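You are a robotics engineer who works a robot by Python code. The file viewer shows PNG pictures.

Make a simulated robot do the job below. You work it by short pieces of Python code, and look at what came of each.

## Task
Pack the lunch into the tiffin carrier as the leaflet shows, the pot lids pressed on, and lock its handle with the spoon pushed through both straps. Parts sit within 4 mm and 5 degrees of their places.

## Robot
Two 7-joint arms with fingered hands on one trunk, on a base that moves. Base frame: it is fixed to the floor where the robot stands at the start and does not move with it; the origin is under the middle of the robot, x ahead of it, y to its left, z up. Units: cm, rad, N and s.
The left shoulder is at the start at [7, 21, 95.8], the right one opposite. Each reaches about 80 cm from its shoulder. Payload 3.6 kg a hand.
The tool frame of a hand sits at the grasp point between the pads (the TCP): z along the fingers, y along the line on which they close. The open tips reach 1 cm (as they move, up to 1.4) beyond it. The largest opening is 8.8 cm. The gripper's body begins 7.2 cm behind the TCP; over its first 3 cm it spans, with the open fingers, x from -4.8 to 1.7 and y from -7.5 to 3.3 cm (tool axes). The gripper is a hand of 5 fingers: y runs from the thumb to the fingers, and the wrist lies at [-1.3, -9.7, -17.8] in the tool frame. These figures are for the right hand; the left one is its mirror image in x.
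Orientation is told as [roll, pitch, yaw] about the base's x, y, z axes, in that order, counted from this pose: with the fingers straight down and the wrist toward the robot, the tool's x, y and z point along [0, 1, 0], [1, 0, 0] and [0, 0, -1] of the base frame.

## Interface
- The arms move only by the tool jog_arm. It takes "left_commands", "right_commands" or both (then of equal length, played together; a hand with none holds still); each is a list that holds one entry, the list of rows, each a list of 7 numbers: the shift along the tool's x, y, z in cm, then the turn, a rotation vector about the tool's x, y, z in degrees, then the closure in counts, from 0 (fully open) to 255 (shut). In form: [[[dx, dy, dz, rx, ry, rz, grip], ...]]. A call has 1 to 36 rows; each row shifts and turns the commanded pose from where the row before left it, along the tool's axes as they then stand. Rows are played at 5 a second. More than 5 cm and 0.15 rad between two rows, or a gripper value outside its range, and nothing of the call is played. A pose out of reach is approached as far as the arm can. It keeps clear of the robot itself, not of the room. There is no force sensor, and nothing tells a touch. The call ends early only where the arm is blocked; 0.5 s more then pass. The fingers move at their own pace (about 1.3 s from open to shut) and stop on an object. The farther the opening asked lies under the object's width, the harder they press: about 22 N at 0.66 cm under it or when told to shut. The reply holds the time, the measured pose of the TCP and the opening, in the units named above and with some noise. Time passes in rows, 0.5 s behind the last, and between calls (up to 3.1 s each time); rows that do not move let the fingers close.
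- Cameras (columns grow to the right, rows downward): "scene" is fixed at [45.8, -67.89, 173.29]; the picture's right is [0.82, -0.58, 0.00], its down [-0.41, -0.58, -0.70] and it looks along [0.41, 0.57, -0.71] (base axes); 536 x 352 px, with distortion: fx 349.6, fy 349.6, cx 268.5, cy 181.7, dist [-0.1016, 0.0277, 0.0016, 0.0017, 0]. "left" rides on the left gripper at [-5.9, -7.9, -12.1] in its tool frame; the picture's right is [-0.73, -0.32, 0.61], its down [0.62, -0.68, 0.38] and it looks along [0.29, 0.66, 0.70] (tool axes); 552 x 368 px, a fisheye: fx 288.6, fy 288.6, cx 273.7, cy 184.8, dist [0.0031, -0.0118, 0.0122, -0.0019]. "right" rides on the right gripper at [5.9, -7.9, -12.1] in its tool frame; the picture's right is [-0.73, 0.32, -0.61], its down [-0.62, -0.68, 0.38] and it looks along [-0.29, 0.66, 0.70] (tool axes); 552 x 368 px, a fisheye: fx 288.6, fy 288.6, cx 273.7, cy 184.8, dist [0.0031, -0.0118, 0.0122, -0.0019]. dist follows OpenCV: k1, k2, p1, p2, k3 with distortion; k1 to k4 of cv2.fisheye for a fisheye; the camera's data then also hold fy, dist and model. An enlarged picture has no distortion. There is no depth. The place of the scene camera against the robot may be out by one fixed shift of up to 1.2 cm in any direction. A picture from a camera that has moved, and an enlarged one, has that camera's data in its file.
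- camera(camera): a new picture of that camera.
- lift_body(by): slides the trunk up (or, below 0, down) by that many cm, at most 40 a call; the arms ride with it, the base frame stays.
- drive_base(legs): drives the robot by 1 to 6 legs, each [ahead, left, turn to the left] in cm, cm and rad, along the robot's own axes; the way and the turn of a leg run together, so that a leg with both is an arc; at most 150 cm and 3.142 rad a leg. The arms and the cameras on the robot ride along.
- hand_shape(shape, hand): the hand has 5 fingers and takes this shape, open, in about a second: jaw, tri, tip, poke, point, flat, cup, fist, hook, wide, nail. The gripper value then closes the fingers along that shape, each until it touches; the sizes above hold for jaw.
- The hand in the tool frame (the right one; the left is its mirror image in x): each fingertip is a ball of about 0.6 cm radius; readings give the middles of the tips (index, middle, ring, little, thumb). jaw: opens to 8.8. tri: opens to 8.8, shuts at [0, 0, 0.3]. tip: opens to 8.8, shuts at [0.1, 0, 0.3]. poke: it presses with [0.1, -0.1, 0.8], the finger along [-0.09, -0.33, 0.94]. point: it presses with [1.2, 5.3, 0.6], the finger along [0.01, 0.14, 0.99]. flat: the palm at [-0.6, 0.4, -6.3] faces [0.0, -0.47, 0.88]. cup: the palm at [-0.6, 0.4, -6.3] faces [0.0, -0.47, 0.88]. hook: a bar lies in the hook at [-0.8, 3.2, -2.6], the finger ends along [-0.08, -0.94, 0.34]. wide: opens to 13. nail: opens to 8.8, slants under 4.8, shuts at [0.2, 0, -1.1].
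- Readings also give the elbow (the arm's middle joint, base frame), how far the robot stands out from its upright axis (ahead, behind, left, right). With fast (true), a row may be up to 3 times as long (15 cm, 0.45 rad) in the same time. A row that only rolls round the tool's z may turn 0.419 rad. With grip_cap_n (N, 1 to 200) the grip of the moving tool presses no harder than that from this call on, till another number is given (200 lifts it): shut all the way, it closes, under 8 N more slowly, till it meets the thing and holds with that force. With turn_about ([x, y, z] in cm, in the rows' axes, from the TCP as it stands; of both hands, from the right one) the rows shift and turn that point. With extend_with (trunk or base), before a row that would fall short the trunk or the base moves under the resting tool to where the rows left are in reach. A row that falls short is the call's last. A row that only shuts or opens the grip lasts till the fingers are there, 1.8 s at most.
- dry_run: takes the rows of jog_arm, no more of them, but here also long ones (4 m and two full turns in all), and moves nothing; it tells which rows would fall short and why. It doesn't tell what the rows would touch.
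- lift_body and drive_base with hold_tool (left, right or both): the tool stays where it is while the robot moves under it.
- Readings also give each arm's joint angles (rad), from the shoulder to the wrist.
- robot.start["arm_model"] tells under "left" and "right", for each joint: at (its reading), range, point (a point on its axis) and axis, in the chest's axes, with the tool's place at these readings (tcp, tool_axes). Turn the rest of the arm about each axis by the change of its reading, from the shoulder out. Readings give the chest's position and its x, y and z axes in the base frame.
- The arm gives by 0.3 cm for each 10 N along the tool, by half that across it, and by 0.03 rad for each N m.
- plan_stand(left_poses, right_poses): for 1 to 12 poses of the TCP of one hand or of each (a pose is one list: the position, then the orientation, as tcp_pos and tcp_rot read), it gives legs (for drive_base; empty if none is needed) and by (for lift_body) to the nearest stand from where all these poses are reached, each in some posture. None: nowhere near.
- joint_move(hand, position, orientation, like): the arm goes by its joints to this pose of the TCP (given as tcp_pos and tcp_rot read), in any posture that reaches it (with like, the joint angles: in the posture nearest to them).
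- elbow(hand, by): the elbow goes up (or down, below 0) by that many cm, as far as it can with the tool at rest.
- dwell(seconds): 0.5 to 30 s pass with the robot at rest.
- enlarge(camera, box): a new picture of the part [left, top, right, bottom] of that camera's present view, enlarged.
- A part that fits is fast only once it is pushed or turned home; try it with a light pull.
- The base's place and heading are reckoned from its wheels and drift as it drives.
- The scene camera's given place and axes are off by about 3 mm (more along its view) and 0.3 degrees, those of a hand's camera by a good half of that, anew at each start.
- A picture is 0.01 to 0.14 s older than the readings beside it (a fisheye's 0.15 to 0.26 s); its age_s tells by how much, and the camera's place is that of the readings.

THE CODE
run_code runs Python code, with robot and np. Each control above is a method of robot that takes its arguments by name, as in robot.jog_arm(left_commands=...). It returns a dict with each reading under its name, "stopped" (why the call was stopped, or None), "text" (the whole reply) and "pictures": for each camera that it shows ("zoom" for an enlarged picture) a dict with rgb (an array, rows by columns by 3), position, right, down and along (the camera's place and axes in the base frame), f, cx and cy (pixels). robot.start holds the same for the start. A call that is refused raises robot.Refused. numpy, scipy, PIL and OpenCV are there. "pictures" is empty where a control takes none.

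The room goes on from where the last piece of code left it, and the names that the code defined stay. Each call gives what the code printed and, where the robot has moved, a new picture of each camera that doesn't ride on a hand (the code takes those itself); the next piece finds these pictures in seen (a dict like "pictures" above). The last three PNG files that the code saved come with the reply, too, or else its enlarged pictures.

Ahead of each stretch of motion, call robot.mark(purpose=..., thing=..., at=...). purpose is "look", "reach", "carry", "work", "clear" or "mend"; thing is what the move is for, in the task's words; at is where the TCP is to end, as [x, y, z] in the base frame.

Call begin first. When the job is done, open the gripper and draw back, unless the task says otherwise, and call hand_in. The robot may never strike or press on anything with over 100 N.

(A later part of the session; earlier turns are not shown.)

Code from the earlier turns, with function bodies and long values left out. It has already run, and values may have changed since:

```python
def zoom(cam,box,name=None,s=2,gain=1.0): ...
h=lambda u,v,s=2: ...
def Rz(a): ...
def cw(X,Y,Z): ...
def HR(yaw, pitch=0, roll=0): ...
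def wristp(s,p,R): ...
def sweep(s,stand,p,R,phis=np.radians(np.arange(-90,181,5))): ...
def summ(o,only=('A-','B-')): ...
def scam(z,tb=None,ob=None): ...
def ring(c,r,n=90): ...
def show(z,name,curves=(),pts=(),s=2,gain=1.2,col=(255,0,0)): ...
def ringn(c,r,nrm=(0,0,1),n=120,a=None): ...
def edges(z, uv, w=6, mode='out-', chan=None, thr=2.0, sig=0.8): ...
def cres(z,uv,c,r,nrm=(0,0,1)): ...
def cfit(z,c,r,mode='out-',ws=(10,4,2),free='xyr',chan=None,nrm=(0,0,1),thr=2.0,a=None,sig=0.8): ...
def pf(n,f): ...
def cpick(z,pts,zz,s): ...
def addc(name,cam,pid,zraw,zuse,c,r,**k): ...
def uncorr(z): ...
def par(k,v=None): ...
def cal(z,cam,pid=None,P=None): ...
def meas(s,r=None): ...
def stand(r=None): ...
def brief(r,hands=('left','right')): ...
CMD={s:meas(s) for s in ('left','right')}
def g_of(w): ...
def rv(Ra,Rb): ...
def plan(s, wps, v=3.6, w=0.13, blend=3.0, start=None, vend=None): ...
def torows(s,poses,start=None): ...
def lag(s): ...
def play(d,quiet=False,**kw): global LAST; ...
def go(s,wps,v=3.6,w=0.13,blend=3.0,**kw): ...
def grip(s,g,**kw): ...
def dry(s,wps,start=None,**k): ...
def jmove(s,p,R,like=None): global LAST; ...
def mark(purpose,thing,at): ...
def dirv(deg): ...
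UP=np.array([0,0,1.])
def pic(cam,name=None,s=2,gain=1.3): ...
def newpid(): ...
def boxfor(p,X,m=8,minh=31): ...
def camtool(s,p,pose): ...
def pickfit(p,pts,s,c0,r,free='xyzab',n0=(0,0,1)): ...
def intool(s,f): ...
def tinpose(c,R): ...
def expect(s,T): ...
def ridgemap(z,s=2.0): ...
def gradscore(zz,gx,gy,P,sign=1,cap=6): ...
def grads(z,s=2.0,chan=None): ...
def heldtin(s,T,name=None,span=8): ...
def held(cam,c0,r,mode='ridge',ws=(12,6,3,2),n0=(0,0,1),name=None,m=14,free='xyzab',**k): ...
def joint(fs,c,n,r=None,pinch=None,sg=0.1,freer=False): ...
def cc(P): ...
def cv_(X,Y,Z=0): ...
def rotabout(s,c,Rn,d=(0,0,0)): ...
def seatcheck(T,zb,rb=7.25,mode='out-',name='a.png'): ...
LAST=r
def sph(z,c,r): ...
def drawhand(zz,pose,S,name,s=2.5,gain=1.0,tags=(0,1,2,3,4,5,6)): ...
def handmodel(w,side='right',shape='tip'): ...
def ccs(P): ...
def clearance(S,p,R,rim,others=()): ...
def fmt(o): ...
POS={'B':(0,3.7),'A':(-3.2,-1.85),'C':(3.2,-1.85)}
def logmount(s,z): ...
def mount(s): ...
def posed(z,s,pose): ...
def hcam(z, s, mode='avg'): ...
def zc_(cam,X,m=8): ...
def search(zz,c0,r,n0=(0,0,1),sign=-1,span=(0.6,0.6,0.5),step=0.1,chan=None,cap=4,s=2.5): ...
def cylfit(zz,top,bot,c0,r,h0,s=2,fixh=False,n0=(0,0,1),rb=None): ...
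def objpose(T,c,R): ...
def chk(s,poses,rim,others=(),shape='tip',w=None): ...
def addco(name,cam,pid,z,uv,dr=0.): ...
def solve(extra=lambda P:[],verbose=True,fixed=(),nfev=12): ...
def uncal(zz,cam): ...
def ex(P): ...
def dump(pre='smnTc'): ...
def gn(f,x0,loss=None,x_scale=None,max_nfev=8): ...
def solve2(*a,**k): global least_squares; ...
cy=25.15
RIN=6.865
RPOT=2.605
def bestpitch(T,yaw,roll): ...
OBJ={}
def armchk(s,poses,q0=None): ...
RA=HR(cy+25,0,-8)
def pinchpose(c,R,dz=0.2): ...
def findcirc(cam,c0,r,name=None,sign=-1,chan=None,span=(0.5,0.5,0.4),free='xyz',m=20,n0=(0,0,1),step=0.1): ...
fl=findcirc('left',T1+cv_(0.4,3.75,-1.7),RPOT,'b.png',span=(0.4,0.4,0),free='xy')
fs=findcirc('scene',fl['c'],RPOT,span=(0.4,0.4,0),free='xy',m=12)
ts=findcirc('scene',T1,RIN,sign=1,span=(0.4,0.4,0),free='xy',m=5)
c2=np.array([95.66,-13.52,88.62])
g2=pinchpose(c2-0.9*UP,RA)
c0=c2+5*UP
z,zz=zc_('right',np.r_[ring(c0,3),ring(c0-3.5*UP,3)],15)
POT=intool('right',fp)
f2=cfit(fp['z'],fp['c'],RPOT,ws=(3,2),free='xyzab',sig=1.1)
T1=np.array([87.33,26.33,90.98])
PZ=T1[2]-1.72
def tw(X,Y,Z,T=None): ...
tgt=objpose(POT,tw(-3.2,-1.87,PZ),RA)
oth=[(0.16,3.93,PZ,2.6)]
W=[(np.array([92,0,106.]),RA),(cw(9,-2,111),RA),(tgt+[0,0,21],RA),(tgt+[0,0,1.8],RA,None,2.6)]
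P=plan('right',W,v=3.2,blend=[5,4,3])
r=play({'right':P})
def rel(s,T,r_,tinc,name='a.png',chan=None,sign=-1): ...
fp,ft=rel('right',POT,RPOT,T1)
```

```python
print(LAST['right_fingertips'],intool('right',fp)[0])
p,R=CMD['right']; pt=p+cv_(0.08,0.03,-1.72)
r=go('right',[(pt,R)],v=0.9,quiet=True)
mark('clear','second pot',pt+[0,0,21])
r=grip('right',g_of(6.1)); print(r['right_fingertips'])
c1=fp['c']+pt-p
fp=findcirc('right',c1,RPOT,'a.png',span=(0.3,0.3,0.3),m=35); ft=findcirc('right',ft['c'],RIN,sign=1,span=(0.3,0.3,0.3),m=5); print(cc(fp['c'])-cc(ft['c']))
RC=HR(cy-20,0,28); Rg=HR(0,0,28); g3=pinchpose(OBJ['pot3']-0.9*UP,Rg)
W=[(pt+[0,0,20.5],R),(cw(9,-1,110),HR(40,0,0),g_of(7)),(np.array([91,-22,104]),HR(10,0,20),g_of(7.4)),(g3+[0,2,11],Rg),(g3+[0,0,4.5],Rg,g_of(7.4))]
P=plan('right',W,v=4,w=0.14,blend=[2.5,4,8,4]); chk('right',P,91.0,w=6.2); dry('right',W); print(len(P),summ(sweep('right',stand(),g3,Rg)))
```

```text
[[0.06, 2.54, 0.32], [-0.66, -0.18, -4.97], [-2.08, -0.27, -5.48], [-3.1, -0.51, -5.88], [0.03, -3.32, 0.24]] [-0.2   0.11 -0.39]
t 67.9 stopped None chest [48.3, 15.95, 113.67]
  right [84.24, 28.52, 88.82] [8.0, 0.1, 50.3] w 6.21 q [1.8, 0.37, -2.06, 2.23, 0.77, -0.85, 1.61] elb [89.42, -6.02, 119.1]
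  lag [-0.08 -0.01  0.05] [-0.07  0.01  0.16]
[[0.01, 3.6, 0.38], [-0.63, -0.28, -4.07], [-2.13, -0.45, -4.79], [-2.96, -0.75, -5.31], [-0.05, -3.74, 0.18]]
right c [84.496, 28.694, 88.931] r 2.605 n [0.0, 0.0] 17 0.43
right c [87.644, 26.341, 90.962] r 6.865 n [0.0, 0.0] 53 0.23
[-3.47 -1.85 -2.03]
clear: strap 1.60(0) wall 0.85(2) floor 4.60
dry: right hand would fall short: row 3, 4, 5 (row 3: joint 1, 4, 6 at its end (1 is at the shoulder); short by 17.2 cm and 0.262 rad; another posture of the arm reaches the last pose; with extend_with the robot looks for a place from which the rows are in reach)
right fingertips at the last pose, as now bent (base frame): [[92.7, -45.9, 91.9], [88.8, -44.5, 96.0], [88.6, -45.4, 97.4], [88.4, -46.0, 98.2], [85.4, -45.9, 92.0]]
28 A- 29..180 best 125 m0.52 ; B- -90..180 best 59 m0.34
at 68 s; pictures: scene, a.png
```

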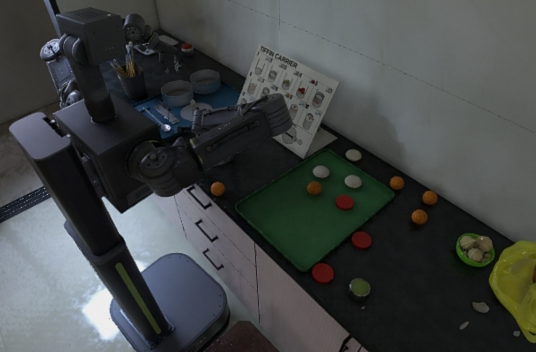

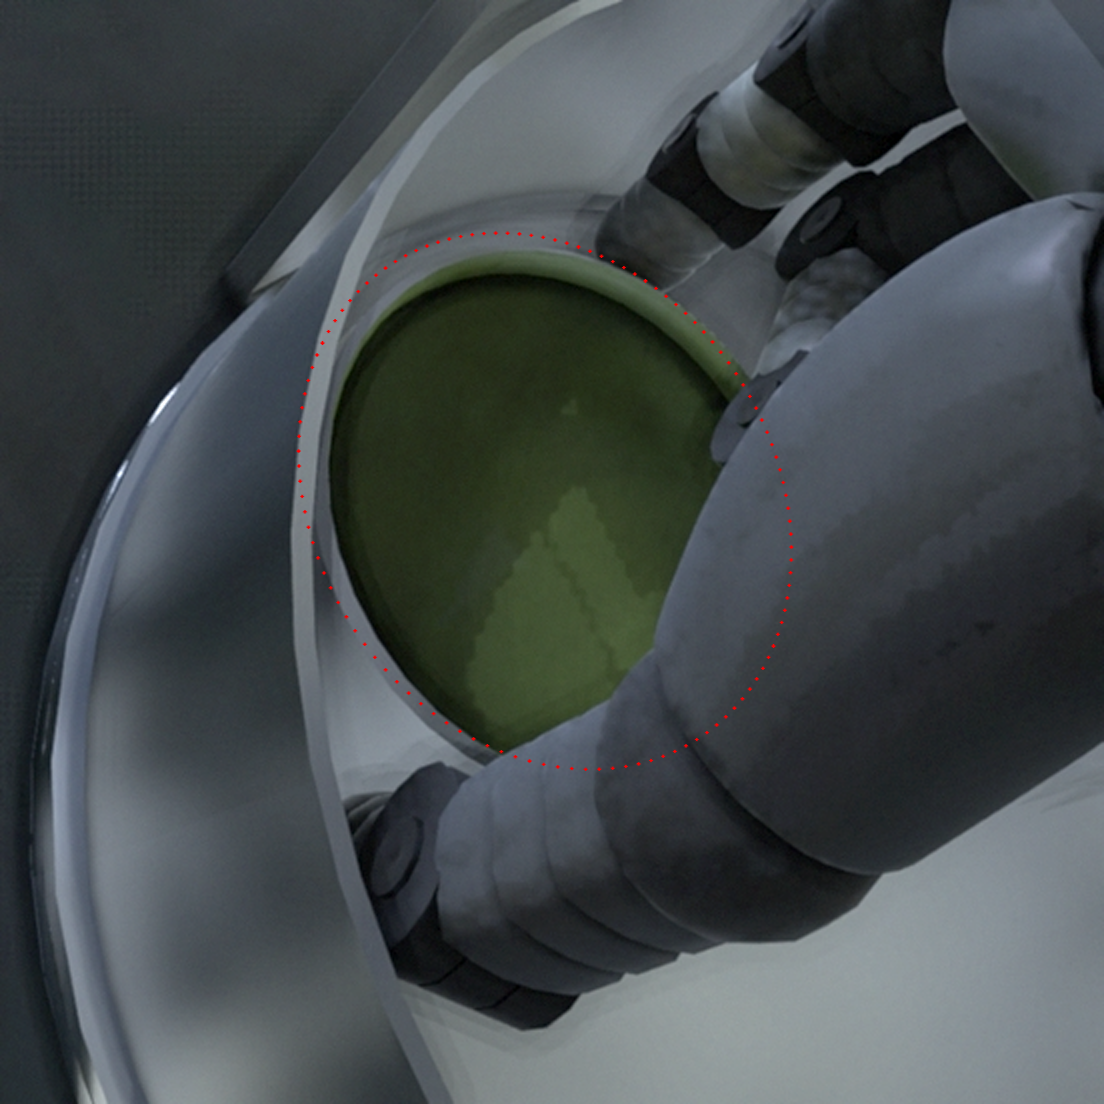

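```python
def shoulder(s,st=None):
    st=stand() if st is None else st; return np.array([st[0],st[1],st[3]])+Rz(st[2])@[6.79,21 if s=='left' else -21.06,0]
def dsh(s,P): d=np.array([np.linalg.norm(wristp(s,p,R)-shoulder(s)) for p,R,*_ in P]); print('wrist-shoulder %.1f..%.1f'%(d.min(),d.max()))
def dryP(s,P,name=''):
    P=P if len(P)<=36 else P[::-1][::2][::-1]
    r=robot.dry_run(**{s+'_commands':[torows(s,P)]}); t=r['text'].split('\n')[0]; print('dry',name,t); return 'every row' in t
W=[(pt+[0,0,20.5],R),(cw(10,1,110),HR(45,0,-3),g_of(7)),(np.array([99,-4,108]),HR(30,0,8)),(np.array([96,-28,103]),HR(10,0,22),g_of(7.4)),(g3+[0.5,1,9],Rg),(g3+[0,0,4.5],Rg,g_of(7.4))]
P=plan('right',W,v=4.2,w=0.14,blend=[2.5,4,8,8,3]); chk('right',P,91.0,w=6.2); dsh('right',P); print(len(P))
if dryP('right',P):
    mark('reach','third pot',g3); r=play({'right':P})
    fp=findcirc('right',OBJ['pot3'],RPOT,'a.png')
    GREEN=(-0.5,1,-0.5)
    z,zz=zc_('scene',ring(T1,8),3); show(zz,'b.png',[ringn(tw(*POS[k],PZ),RPOT) for k in 'AB'],gain=1.8)
```

```text
clear: strap 1.60(0) wall 0.84(2) floor 4.58
wrist-shoulder 31.0..41.0
28
dry  every row is in reach
t 74.7 stopped None chest [48.26, 15.73, 114.12]
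  right [89.3, -45.78, 92.12] [-28.1, 0.0, 0.3] w 7.31 q [1.8, 2.16, -1.84, 1.84, 0.99, -0.84, -0.09] elb [50.72, -33.08, 109.9]
  lag [0.27 0.07 0.02] [-0.07 -0.    0.29]
right c [89.0, -45.839, 88.273] r 2.605 n [0.0, 0.0] 104 0.34
at 75 s; pictures: scene, a.png, b.png
```

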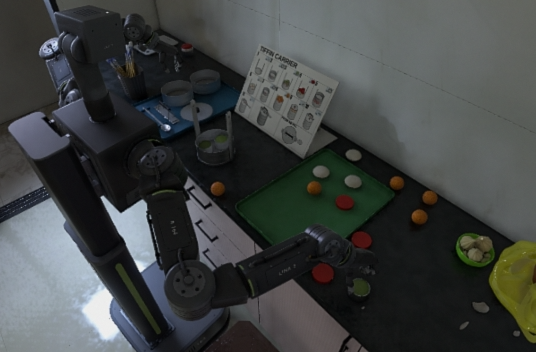

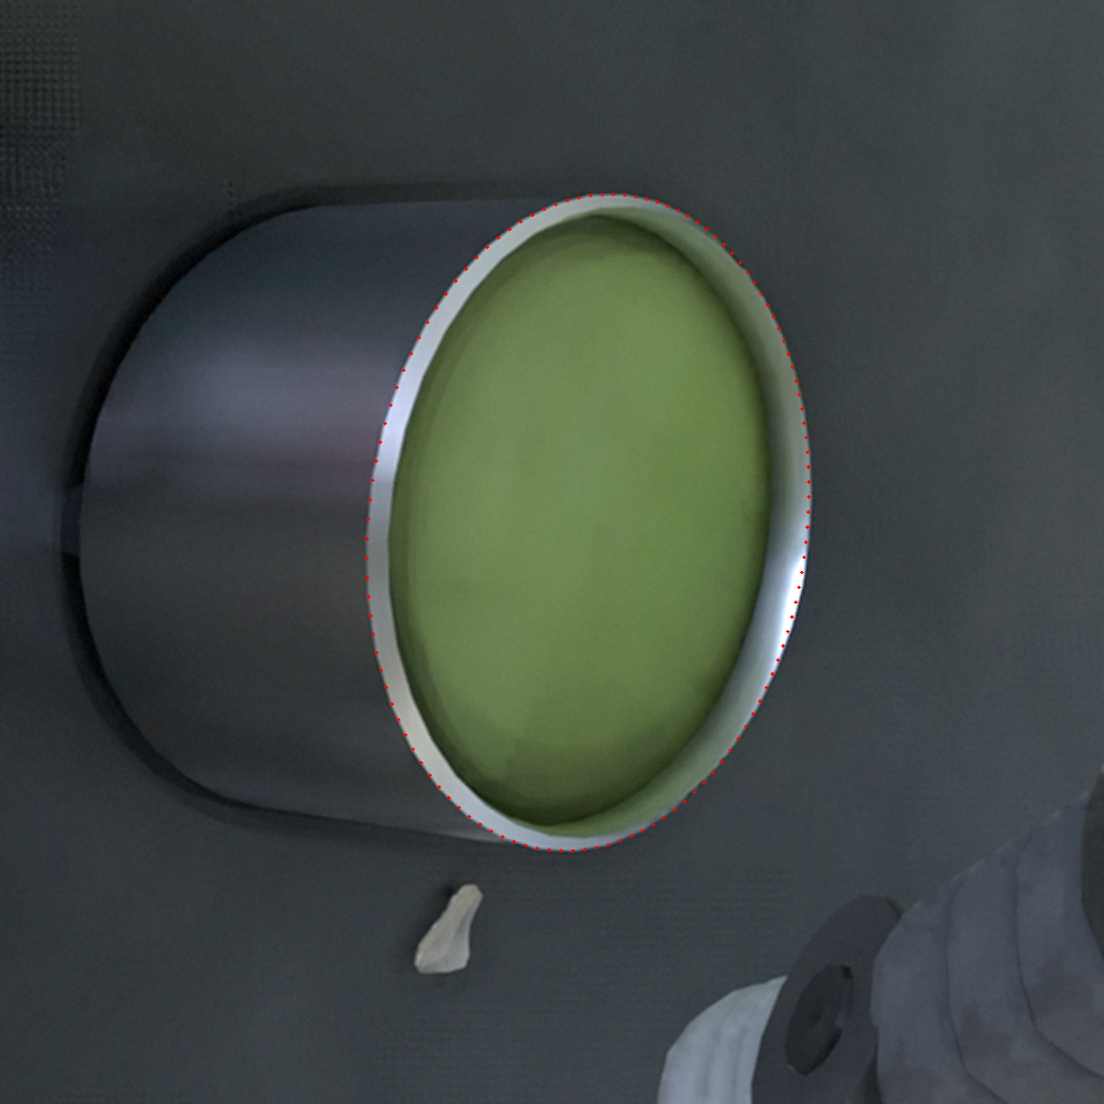

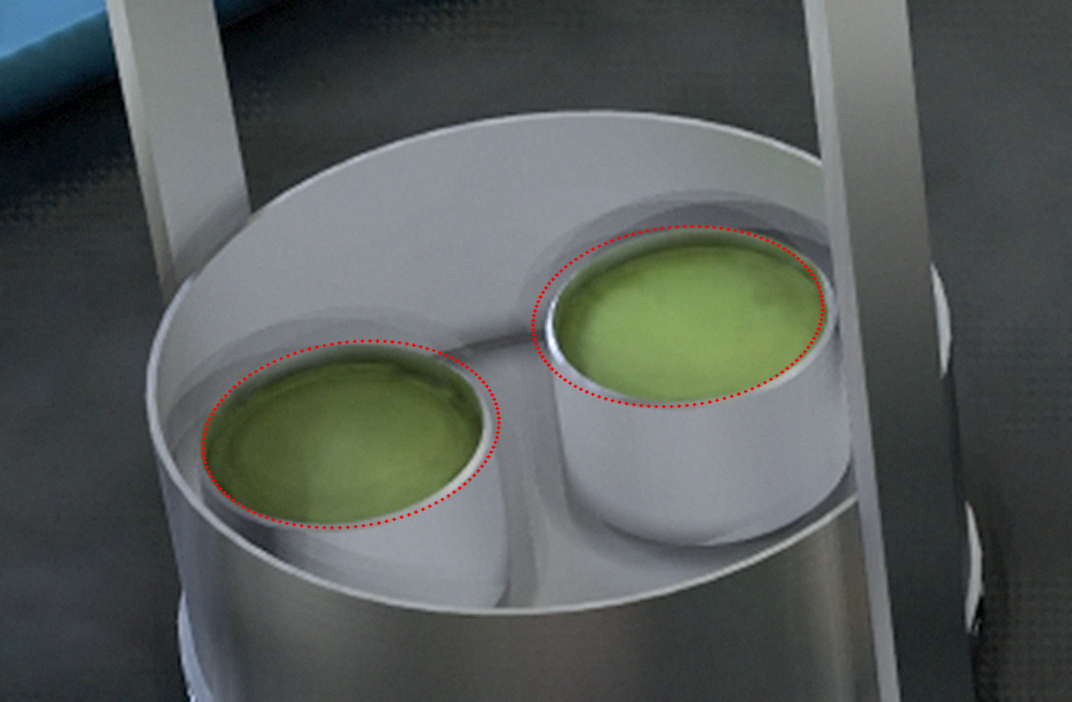

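```python
c3=0.7*fp['c']+0.3*OBJ['pot3']; g3=pinchpose(c3-0.9*UP,Rg)
r=go('right',[(g3+[0,0,2],Rg,g_of(7.0)),(g3,Rg,g_of(6.8))],v=2,blend=1,quiet=True)
mark('carry','third pot',cw(*POS['C'],88.5))
r=grip('right',255); print(r['right_fingertips'])
r=go('right',[(g3+[0,0,5],Rg)],v=2.5,quiet=True)
fp=findcirc('right',c3+5*UP,RPOT,'a.png',span=(0.5,0.5,0.4),m=30); f2=cfit(fp['z'],fp['c'],RPOT,ws=(3,2),free='xyzab',sig=1.1); pf('tilt',f2); POT=intool('right',fp); print(POT)
tgt=objpose(POT,tw(3.22,-1.87,PZ),RC)
oth=[(0.16,3.93,PZ,2.6),(-3.35,-1.75,PZ,2.6)]
W=[(np.array([96,-28,103.]),HR(8,0,28)),(np.array([100,-4,109.]),HR(8,0,28)),(cw(11,0,111),RC),(tgt+[0,0,21],RC),(tgt+[0,0,1.8],RC,None,2.4)]
P=plan('right',W,v=3.6,blend=[8,8,4,3]); chk('right',P,91,oth,w=5.4); dsh('right',P); dryP('right',P); print(len(P))
```

```text
t 77.9 stopped None chest [48.25, 15.72, 114.12]
  right [89.03, -45.73, 87.78] [-28.1, 0.0, 0.3] w 4.5 q [1.81, 2.15, -1.99, 1.81, 0.9, -0.72, -0.01] elb [50.99, -32.71, 109.76]
  lag [0.02 0.05 0.22] [-0.07 -0.    0.29]
[[0.0, 2.79, 0.37], [-0.68, -0.29, -4.52], [-2.09, -0.62, -5.08], [-3.01, -0.7, -5.62], [-0.02, -3.01, 0.19]]
right c [88.872, -45.393, 93.384] r 2.605 n [0.0, 0.0] 45 0.41
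tilt c [89.204, -45.695, 93.158] r 2.605 n [0.005, 0.021] 54 0.26
(array([-0.05, -0.13, -0.9 ]), array([-0.47,  0.  , -0.88]))
clear: strap 0.23(1) wall 0.85(2) other 1.91(0) floor 4.96
wrist-shoulder 30.2..40.1
dry  right hand would fall short: row 18, 19, 20, 21, 22, 23, 26, 28, 30 (row 18: joint 2, 6 at its end (1 is at the shoulder); short by 3.9 cm and 0.017 rad; another posture of the arm reaches the last pose; with extend_with the robot looks for a place from which the rows are in reach)
31
at 79 s; pictures: scene, a.png
```

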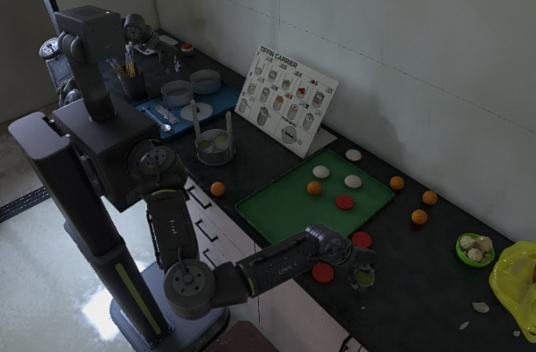

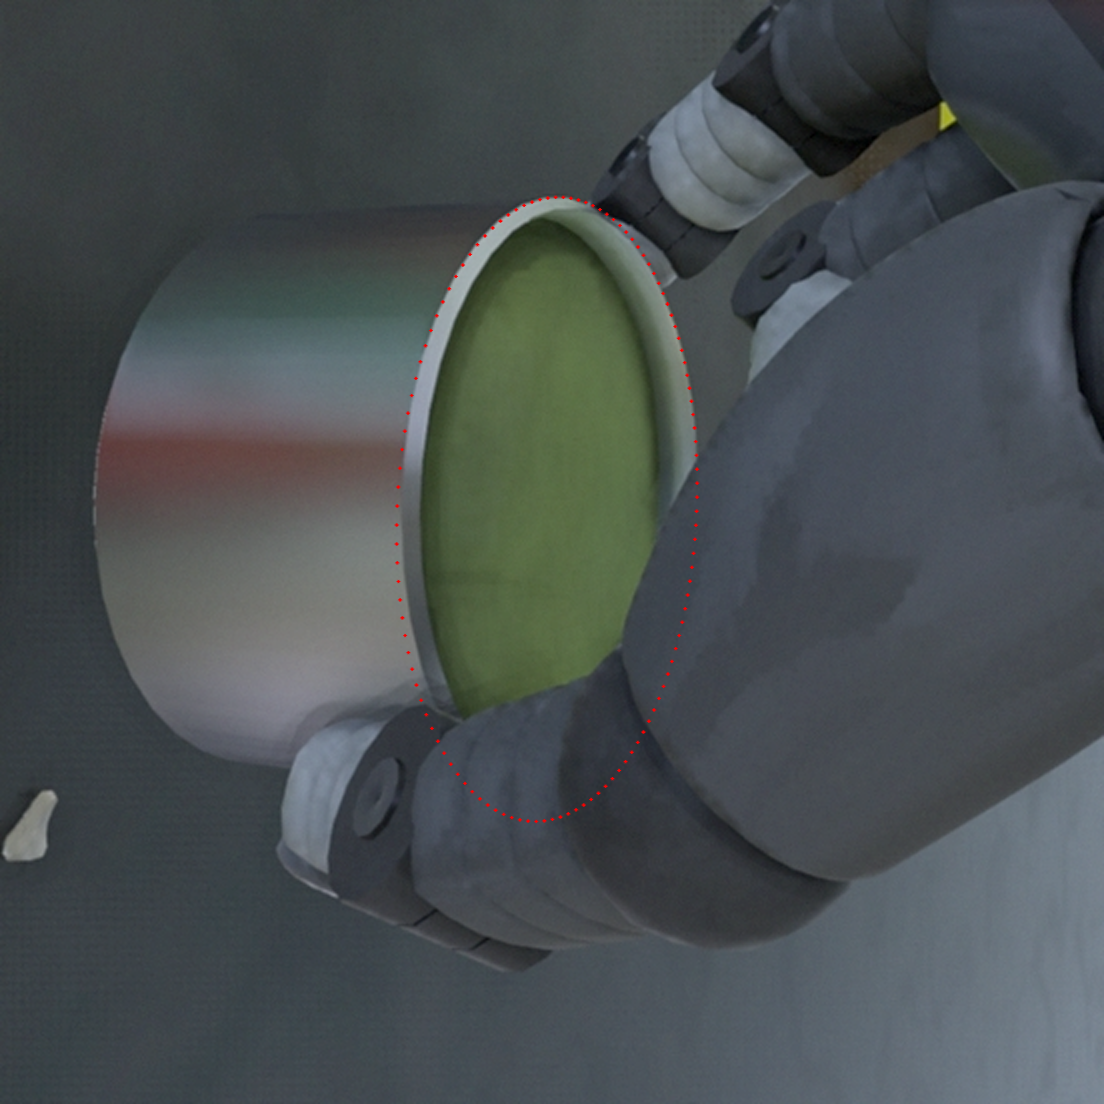

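```python
POT=intool('right',f2); print(POT)
tgt=objpose(POT,tw(3.2,-1.87,PZ),RC)
cands={}
for x1,z1_,yw in ((96,97,30),(100,97,45),(104,100,20),(104,100,40),(108,104,10),(100,96,10)):
    W=[(np.array([x1-2,-28,z1_]),HR(yw*0.7,0,28)),(np.array([x1+2,-8,z1_+3]),HR(yw,0,28)),(cw(12,0,111),HR((yw+5)/2,0,28)),(tgt+[0,0,21],RC),(tgt+[0,0,1.8],RC,None,2.4)]
    P=plan('right',W,v=3.6,blend=[8,8,4,3]); cands[(x1,z1_,yw)]=P; dryP('right',P,str((x1,z1_,yw,len(P))))
```

```text
(array([-0.21,  0.2 , -0.56]), array([-0.45,  0.01, -0.89]))
dry (96, 97, 30, 31) every row is in reach
dry (100, 97, 45, 31) every row is in reach
dry (104, 100, 20, 32) every row is in reach
dry (104, 100, 40, 32) every row is in reach
dry (108, 104, 10, 33) every row is in reach
dry (100, 96, 10, 31) every row is in reach
at 79 s; pictures: scene
```

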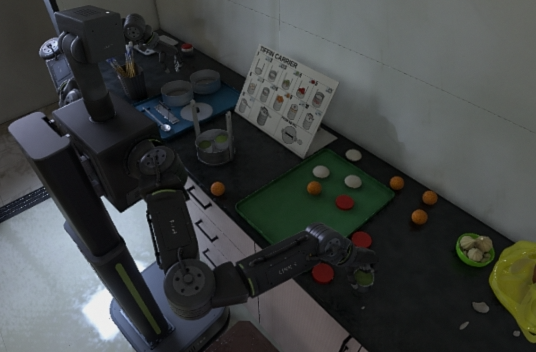

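```python
off=cv_(-0.9,-0.3)
W=[(np.array([102,-28,100.]),HR(14,0,28)),(np.array([105,-8,103.]),HR(18,0,28)),(cw(12,0,111),HR(12,0,28)),(tgt+off+[0,0,21],RC),(tgt+off+[0,0,3.6],RC,None,2.4)]
P=plan('right',W,v=3.6,blend=[8,8,4,3]); chk('right',P,91,oth,w=5.2)
if dryP('right',P):
    r=play({'right':P})
    fp,ft=rel('right',POT,RPOT,T1)
    z,zz=zc_('left',np.r_[ring(T1,7),ring(T1+9*UP,7)],5); drawhand(zz,CMD['right'],handmodel(5.2),'b.png',s=2,gain=1.5,tags=(0,1))
    z,zz=zc_('scene',np.r_[ring(T1,8),ring(T1+9*UP,8)],3); drawhand(zz,CMD['right'],handmodel(5.2),'c.png',s=2.5,gain=2,tags=(1,))
```

```text
clear: strap 1.55(1) wall 1.24(2) other 2.82(0) floor 6.99
dry  every row is in reach
t 86.6 stopped None chest [48.39, 16.0, 114.31]
  right [86.2, 23.19, 92.5] [-28.0, 0.1, 5.5] w 4.44 q [2.19, -0.22, -2.19, 2.0, 1.55, -1.39, 2.0] elb [81.71, 10.44, 130.32]
  lag [ 0.05 -0.04  0.23] [-0.02  0.06  0.35]
right c [85.929, 23.79, 93.117] r 2.605 n [0.003, 0.021] 38 0.39
right c [87.562, 26.009, 90.721] r 6.865 n [0.0, 0.0] 55 0.23
tin [ 0.29  0.26 90.72] obj rel [ 1.32 -2.42  2.4 ]
at 87 s; pictures: scene, a.png, b.png, c.png
```

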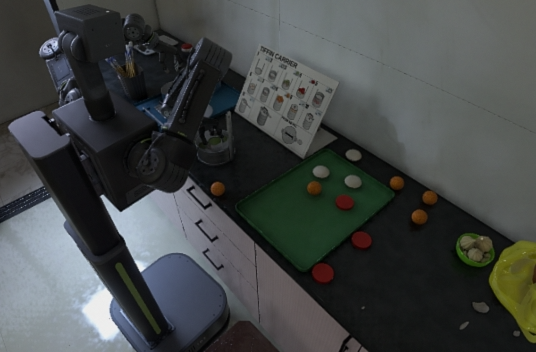

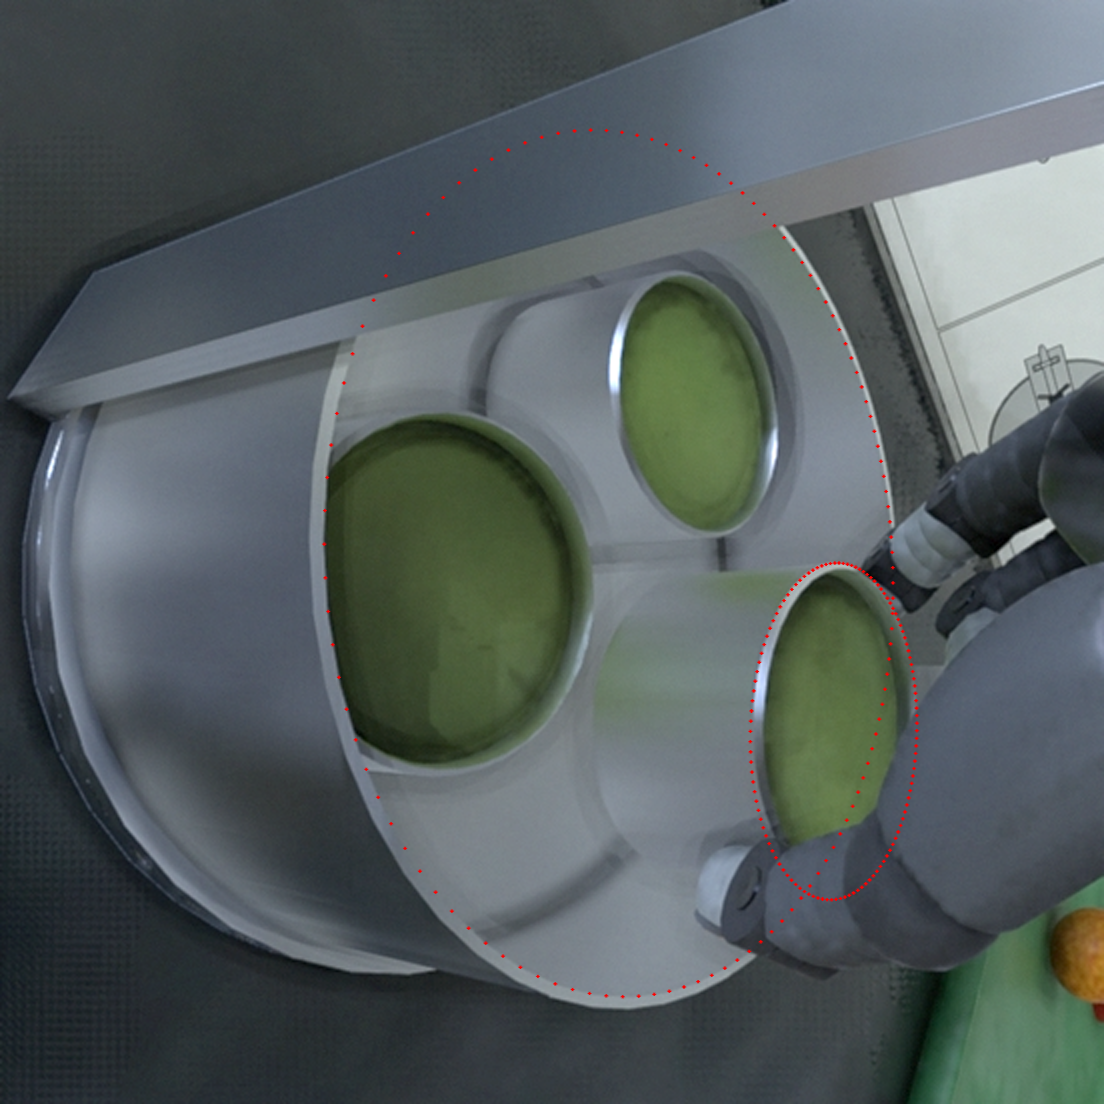

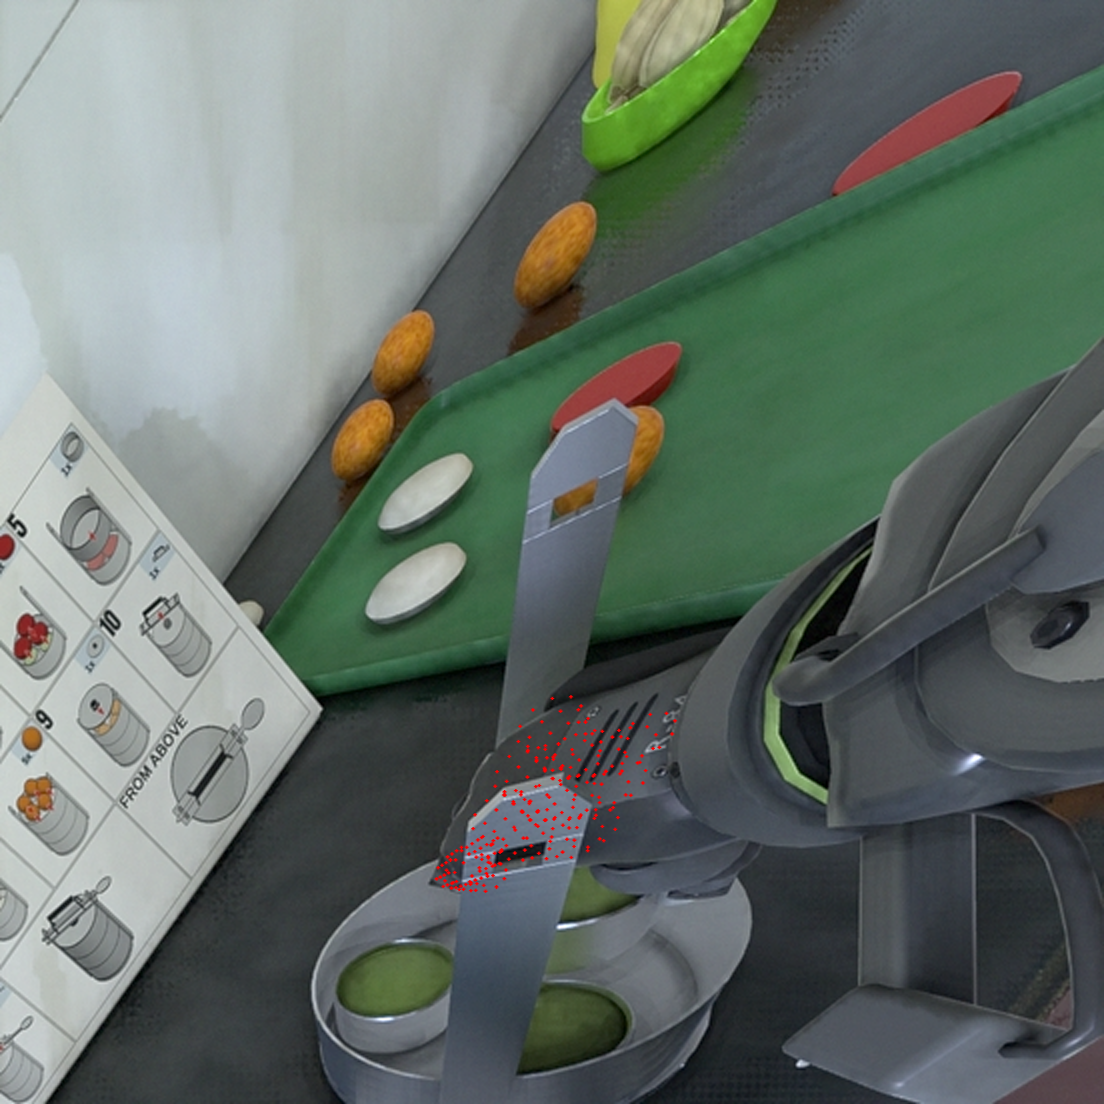

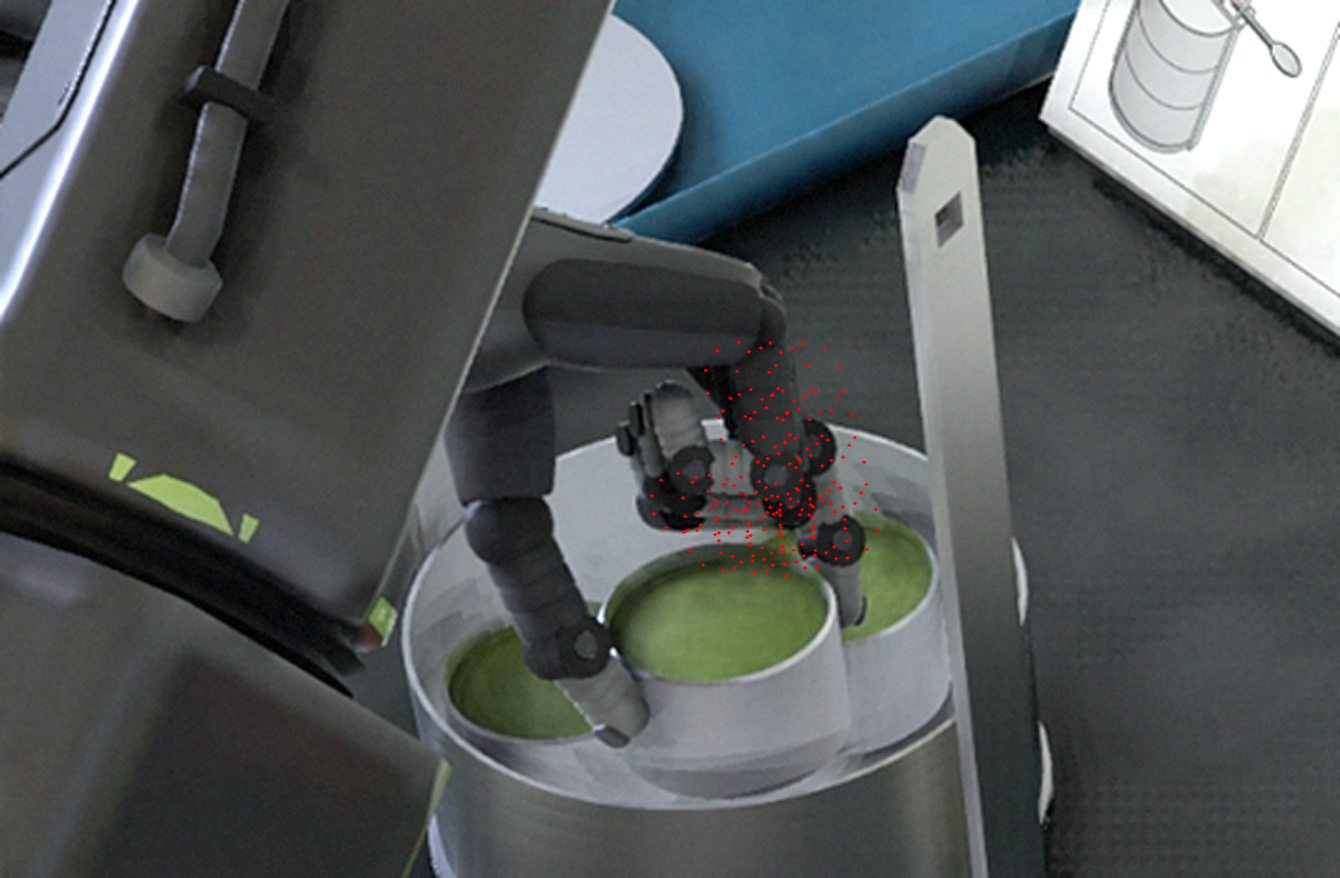

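```python
c0,n0=expect('right',POT); print(cc(c0)-cc(T1))
fs=findcirc('scene',c0,RPOT,'a.png',span=(0.6,0.6,0),free='xy',m=10); print('scene',cc(fs['c'])-cc(T1))
ts=findcirc('scene',T1,RIN,sign=1,span=(0.3,0.3,0),free='xy',m=5); print('tin',cc(ts['c']))
z,zz=zc_('right',ringn(c0,3),20); fr=cfit(zz,c0,RPOT,ws=(8,4,2),free='xz',sig=1.1); fr=cfit(zz,fr['c'],RPOT,ws=(3,2),free='xyzab',sig=1.1); fr['z']=zz; pf('r',fr); print(cc(fr['c'])-cc(ft['c']))
show(zz,'b.png',[ringn(fr['c'],RPOT,fr['n'])],gain=1.4)
J=joint([fs,fr],c0,n0); pf('J',J); print(cc(J['c'])-cc(T1))
```

```text
[ 2.3  -2.17  1.88]
scene c [86.285, 23.96, 92.86] r 2.605 n [0.0, 0.0] 45 0.33
scene [ 1.7  -1.95  1.88]
scene c [87.336, 26.321, 90.98] r 6.865 n [0.0, 0.0] 57 0.25
tin [-0.09  0.18 90.98]
r c [83.795, 25.376, 94.296] r 2.605 n [-0.065, -0.03] 26 0.26
[-1.03 -3.68  3.57]
  offs [[1.18, -0.86, -0.54], [-1.18, 0.86, 0.54]] dr -0.000
J c [84.992, 24.499, 93.76] r 2.605 n [-0.056, -0.029] 78 2.81
[ 0.66 -2.89  2.78]
at 87 s; pictures: a.png, b.png
```

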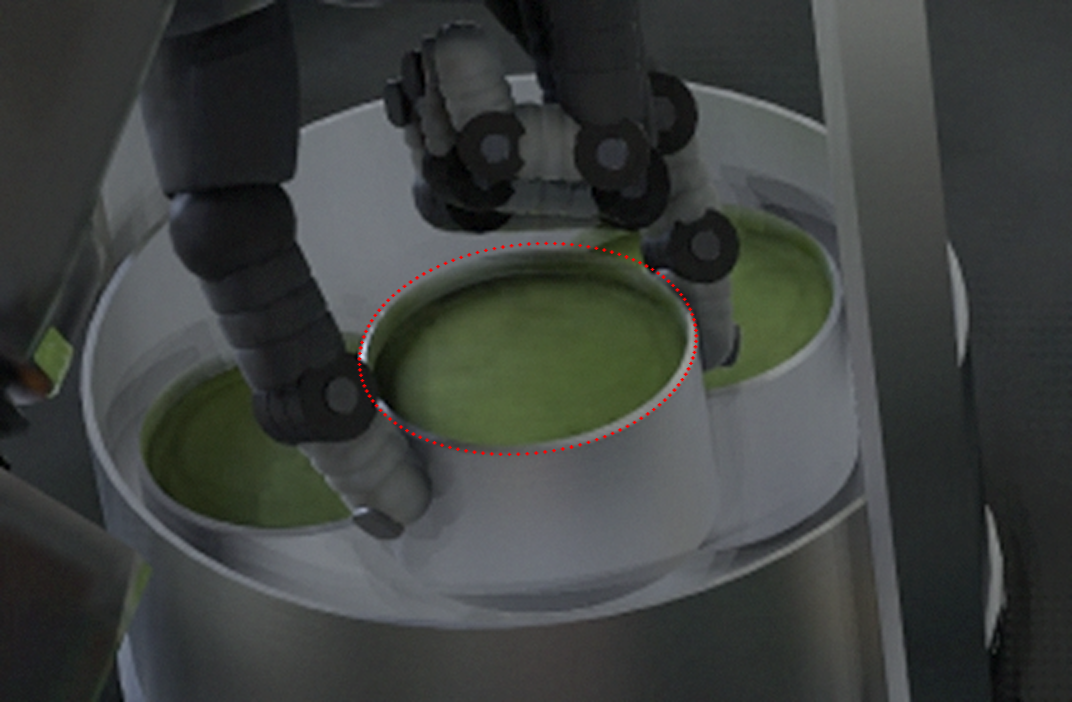

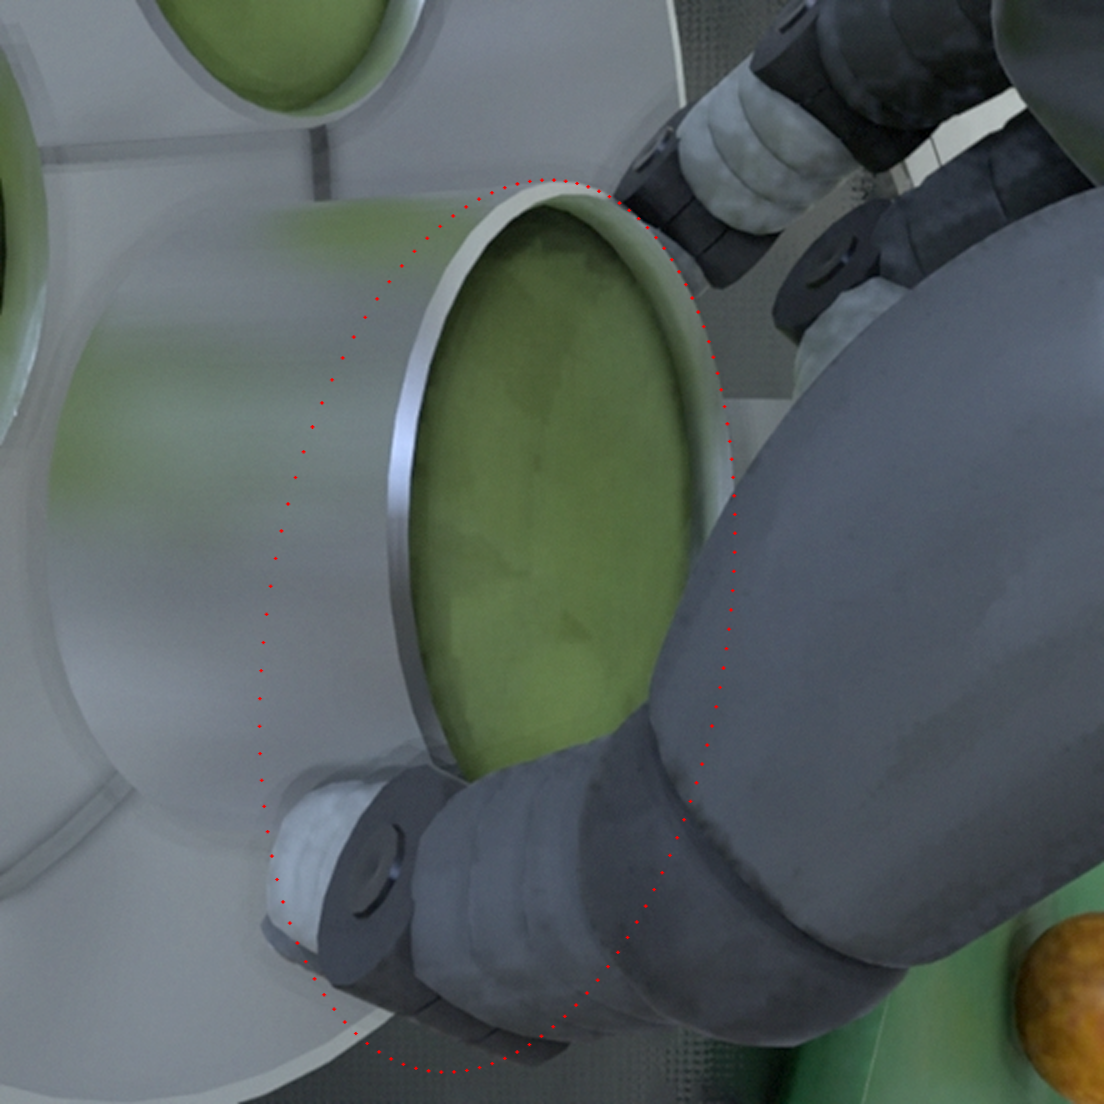

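```python
top=[(550,181),(620,203),(690,295),(725,400),(736,490),(470,245),(415,340),(388,500),(398,650),(428,755)]; bot=[(190,205),(110,280),(62,400),(48,520),(70,680),(125,785)]
fp=cylfit(zz,top,bot,c0,RPOT,3.15); pf('cyl',fp); print(fp['h'],intool('right',fp),cc(fp['c'])-cc(ft['c']),cc(fp['c'])-cc(T1))
f_a=dict(z=zz,uv=np.array([h(*q) for q in top]),r=RPOT); f_b=dict(z=zz,uv=np.array([h(*q) for q in bot]),r=RPOT,dh=3.15)
f_s=dict(z=fs['z'],uv=np.array([h(*q) for q in [(360,360),(400,292),(470,258),(545,247),(640,262),(696,335),(660,405),(590,440),(520,448),(430,436)]]),r=RPOT)
J=joint([f_a,f_b,f_s],fp['c'],fp['n']); pf('J',J); print(cc(J['c'])-cc(T1))
print(LAST['right_fingertips'],lag('right'),camtool('right',zoom('right',[0,0,100,100]),CMD['right'])[0])
show(zz,'a.png',[ringn(fp['c'],RPOT,fp['n']),ringn(fp['c']-3.15*fp['n'],RPOT,fp['n'])],gain=1.4)
```

```text
cyl c [86.279, 23.545, 92.903] r 2.605 n [-0.001, 0.027] 17 2.31
3.109349462146126 (array([-0.03,  0.15, -0.71]), array([-0.45,  0.  , -0.9 ])) [ 1.68 -2.21  2.18] [ 2.07 -2.14  1.92]
  offs [[-0.06, -0.03, -0.07], [0.0, 0.15, 0.14], [0.06, -0.07, -0.03]] dr 0.000
J c [86.112, 23.728, 93.148] r 2.605 n [0.018, 0.033] 36 1.18
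[ 1.84 -2.21  2.17]
[[0.0, 2.79, 0.37], [-0.72, -0.17, -5.0], [-2.11, -0.4, -5.52], [-3.04, -0.44, -5.86], [0.02, -2.94, 0.19]] (array([ 0.05, -0.04,  0.23]), array([-0.02,  0.06,  0.35])) [  5.86  -7.77 -12.14]
at 87 s; pictures: a.png
```

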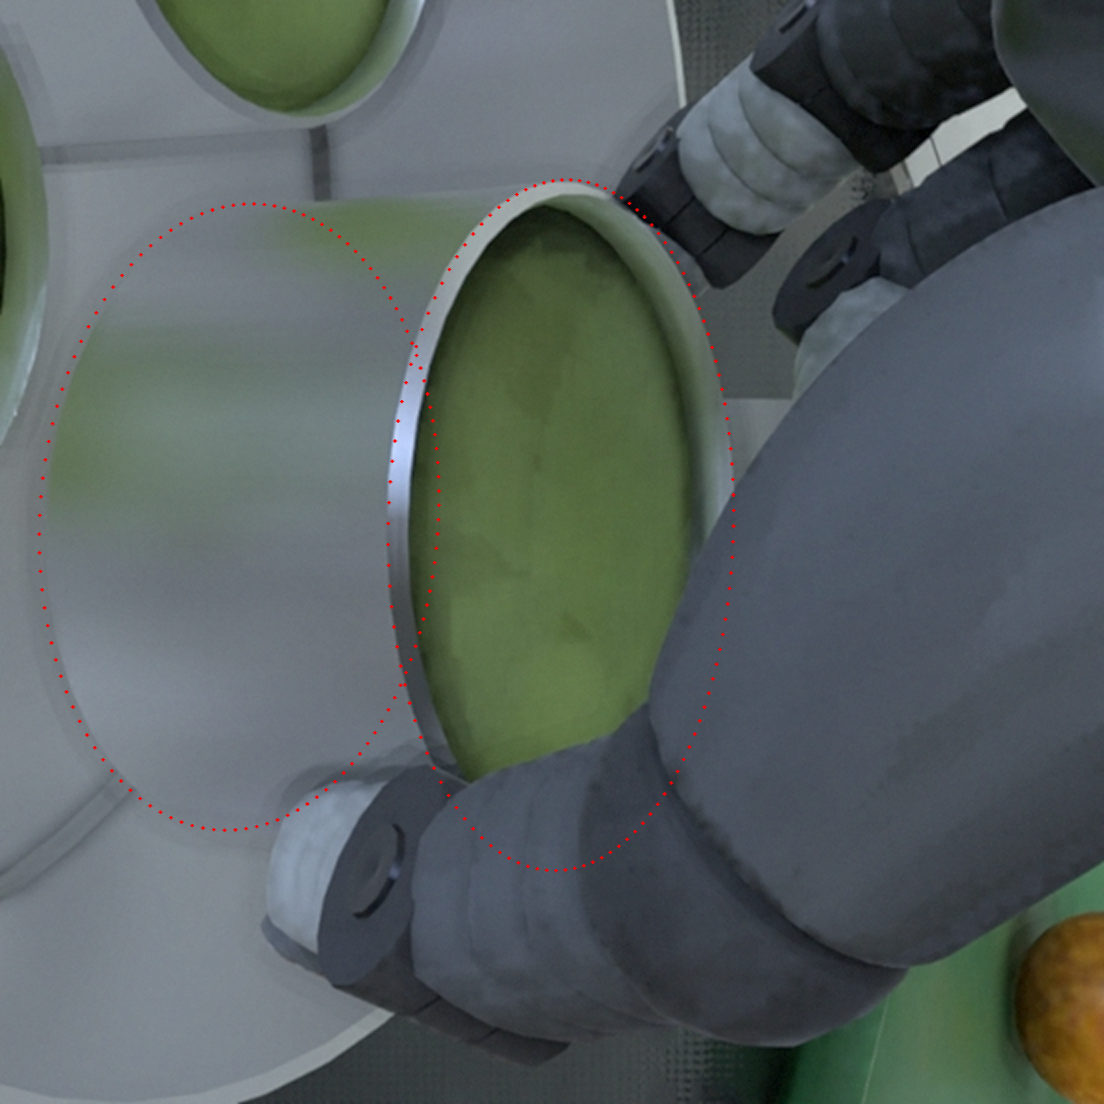

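```python
p,R=CMD['right']; pt=p+cv_(1.36,0.36,-3.86)
P=plan('right',[(pt+[0,0,2.6],R),(pt,R)],v=1.2,blend=1.0); dryP('right',P)
r=play({'right':P})
fs=findcirc('scene',tw(3.2,-1.87,PZ),RPOT,'a.png',span=(0.5,0.5,0),free='xy',m=14); print('scene',cc(fs['c'])-cc(T1))
mark('clear','third pot',pt+[0,0,21])
r=grip('right',g_of(6.0)); print(r['right_fingertips'])
z,zz=zc_('scene',ring(T1,8),3); show(zz,'b.png',[ringn(tw(*POS[k],PZ),RPOT) for k in 'ABC'],gain=1.8)
```

```text
dry  every row is in reach
t 88.1 stopped None chest [48.26, 16.07, 114.18]
  right [86.85, 22.21, 88.67] [-28.0, 0.0, 5.5] w 4.42 q [2.08, -0.21, -2.25, 2.0, 1.44, -1.41, 2.06] elb [83.76, 10.19, 127.03]
  lag [-0.21  0.06  0.26] [-0.02 -0.    0.35]
scene c [86.985, 22.959, 89.26] r 2.605 n [0.0, 0.0] 26 0.40
scene [ 2.91 -1.74 -1.72]
t 89.8 stopped None chest [48.31, 16.08, 114.17]
  right [86.85, 22.24, 88.5] [-27.9, 0.2, 5.5] w 6.07 q [2.07, -0.21, -2.25, 2.0, 1.43, -1.4, 2.06] elb [83.83, 10.38, 126.61]
  lag [-0.21  0.09  0.09] [0.08 0.18 0.35]
[[0.05, 3.61, 0.28], [-0.66, -0.37, -4.05], [-2.14, -0.66, -4.73], [-3.18, -0.68, -5.44], [0.08, -3.64, 0.17]]
at 90 s; pictures: scene, a.png, b.png
```

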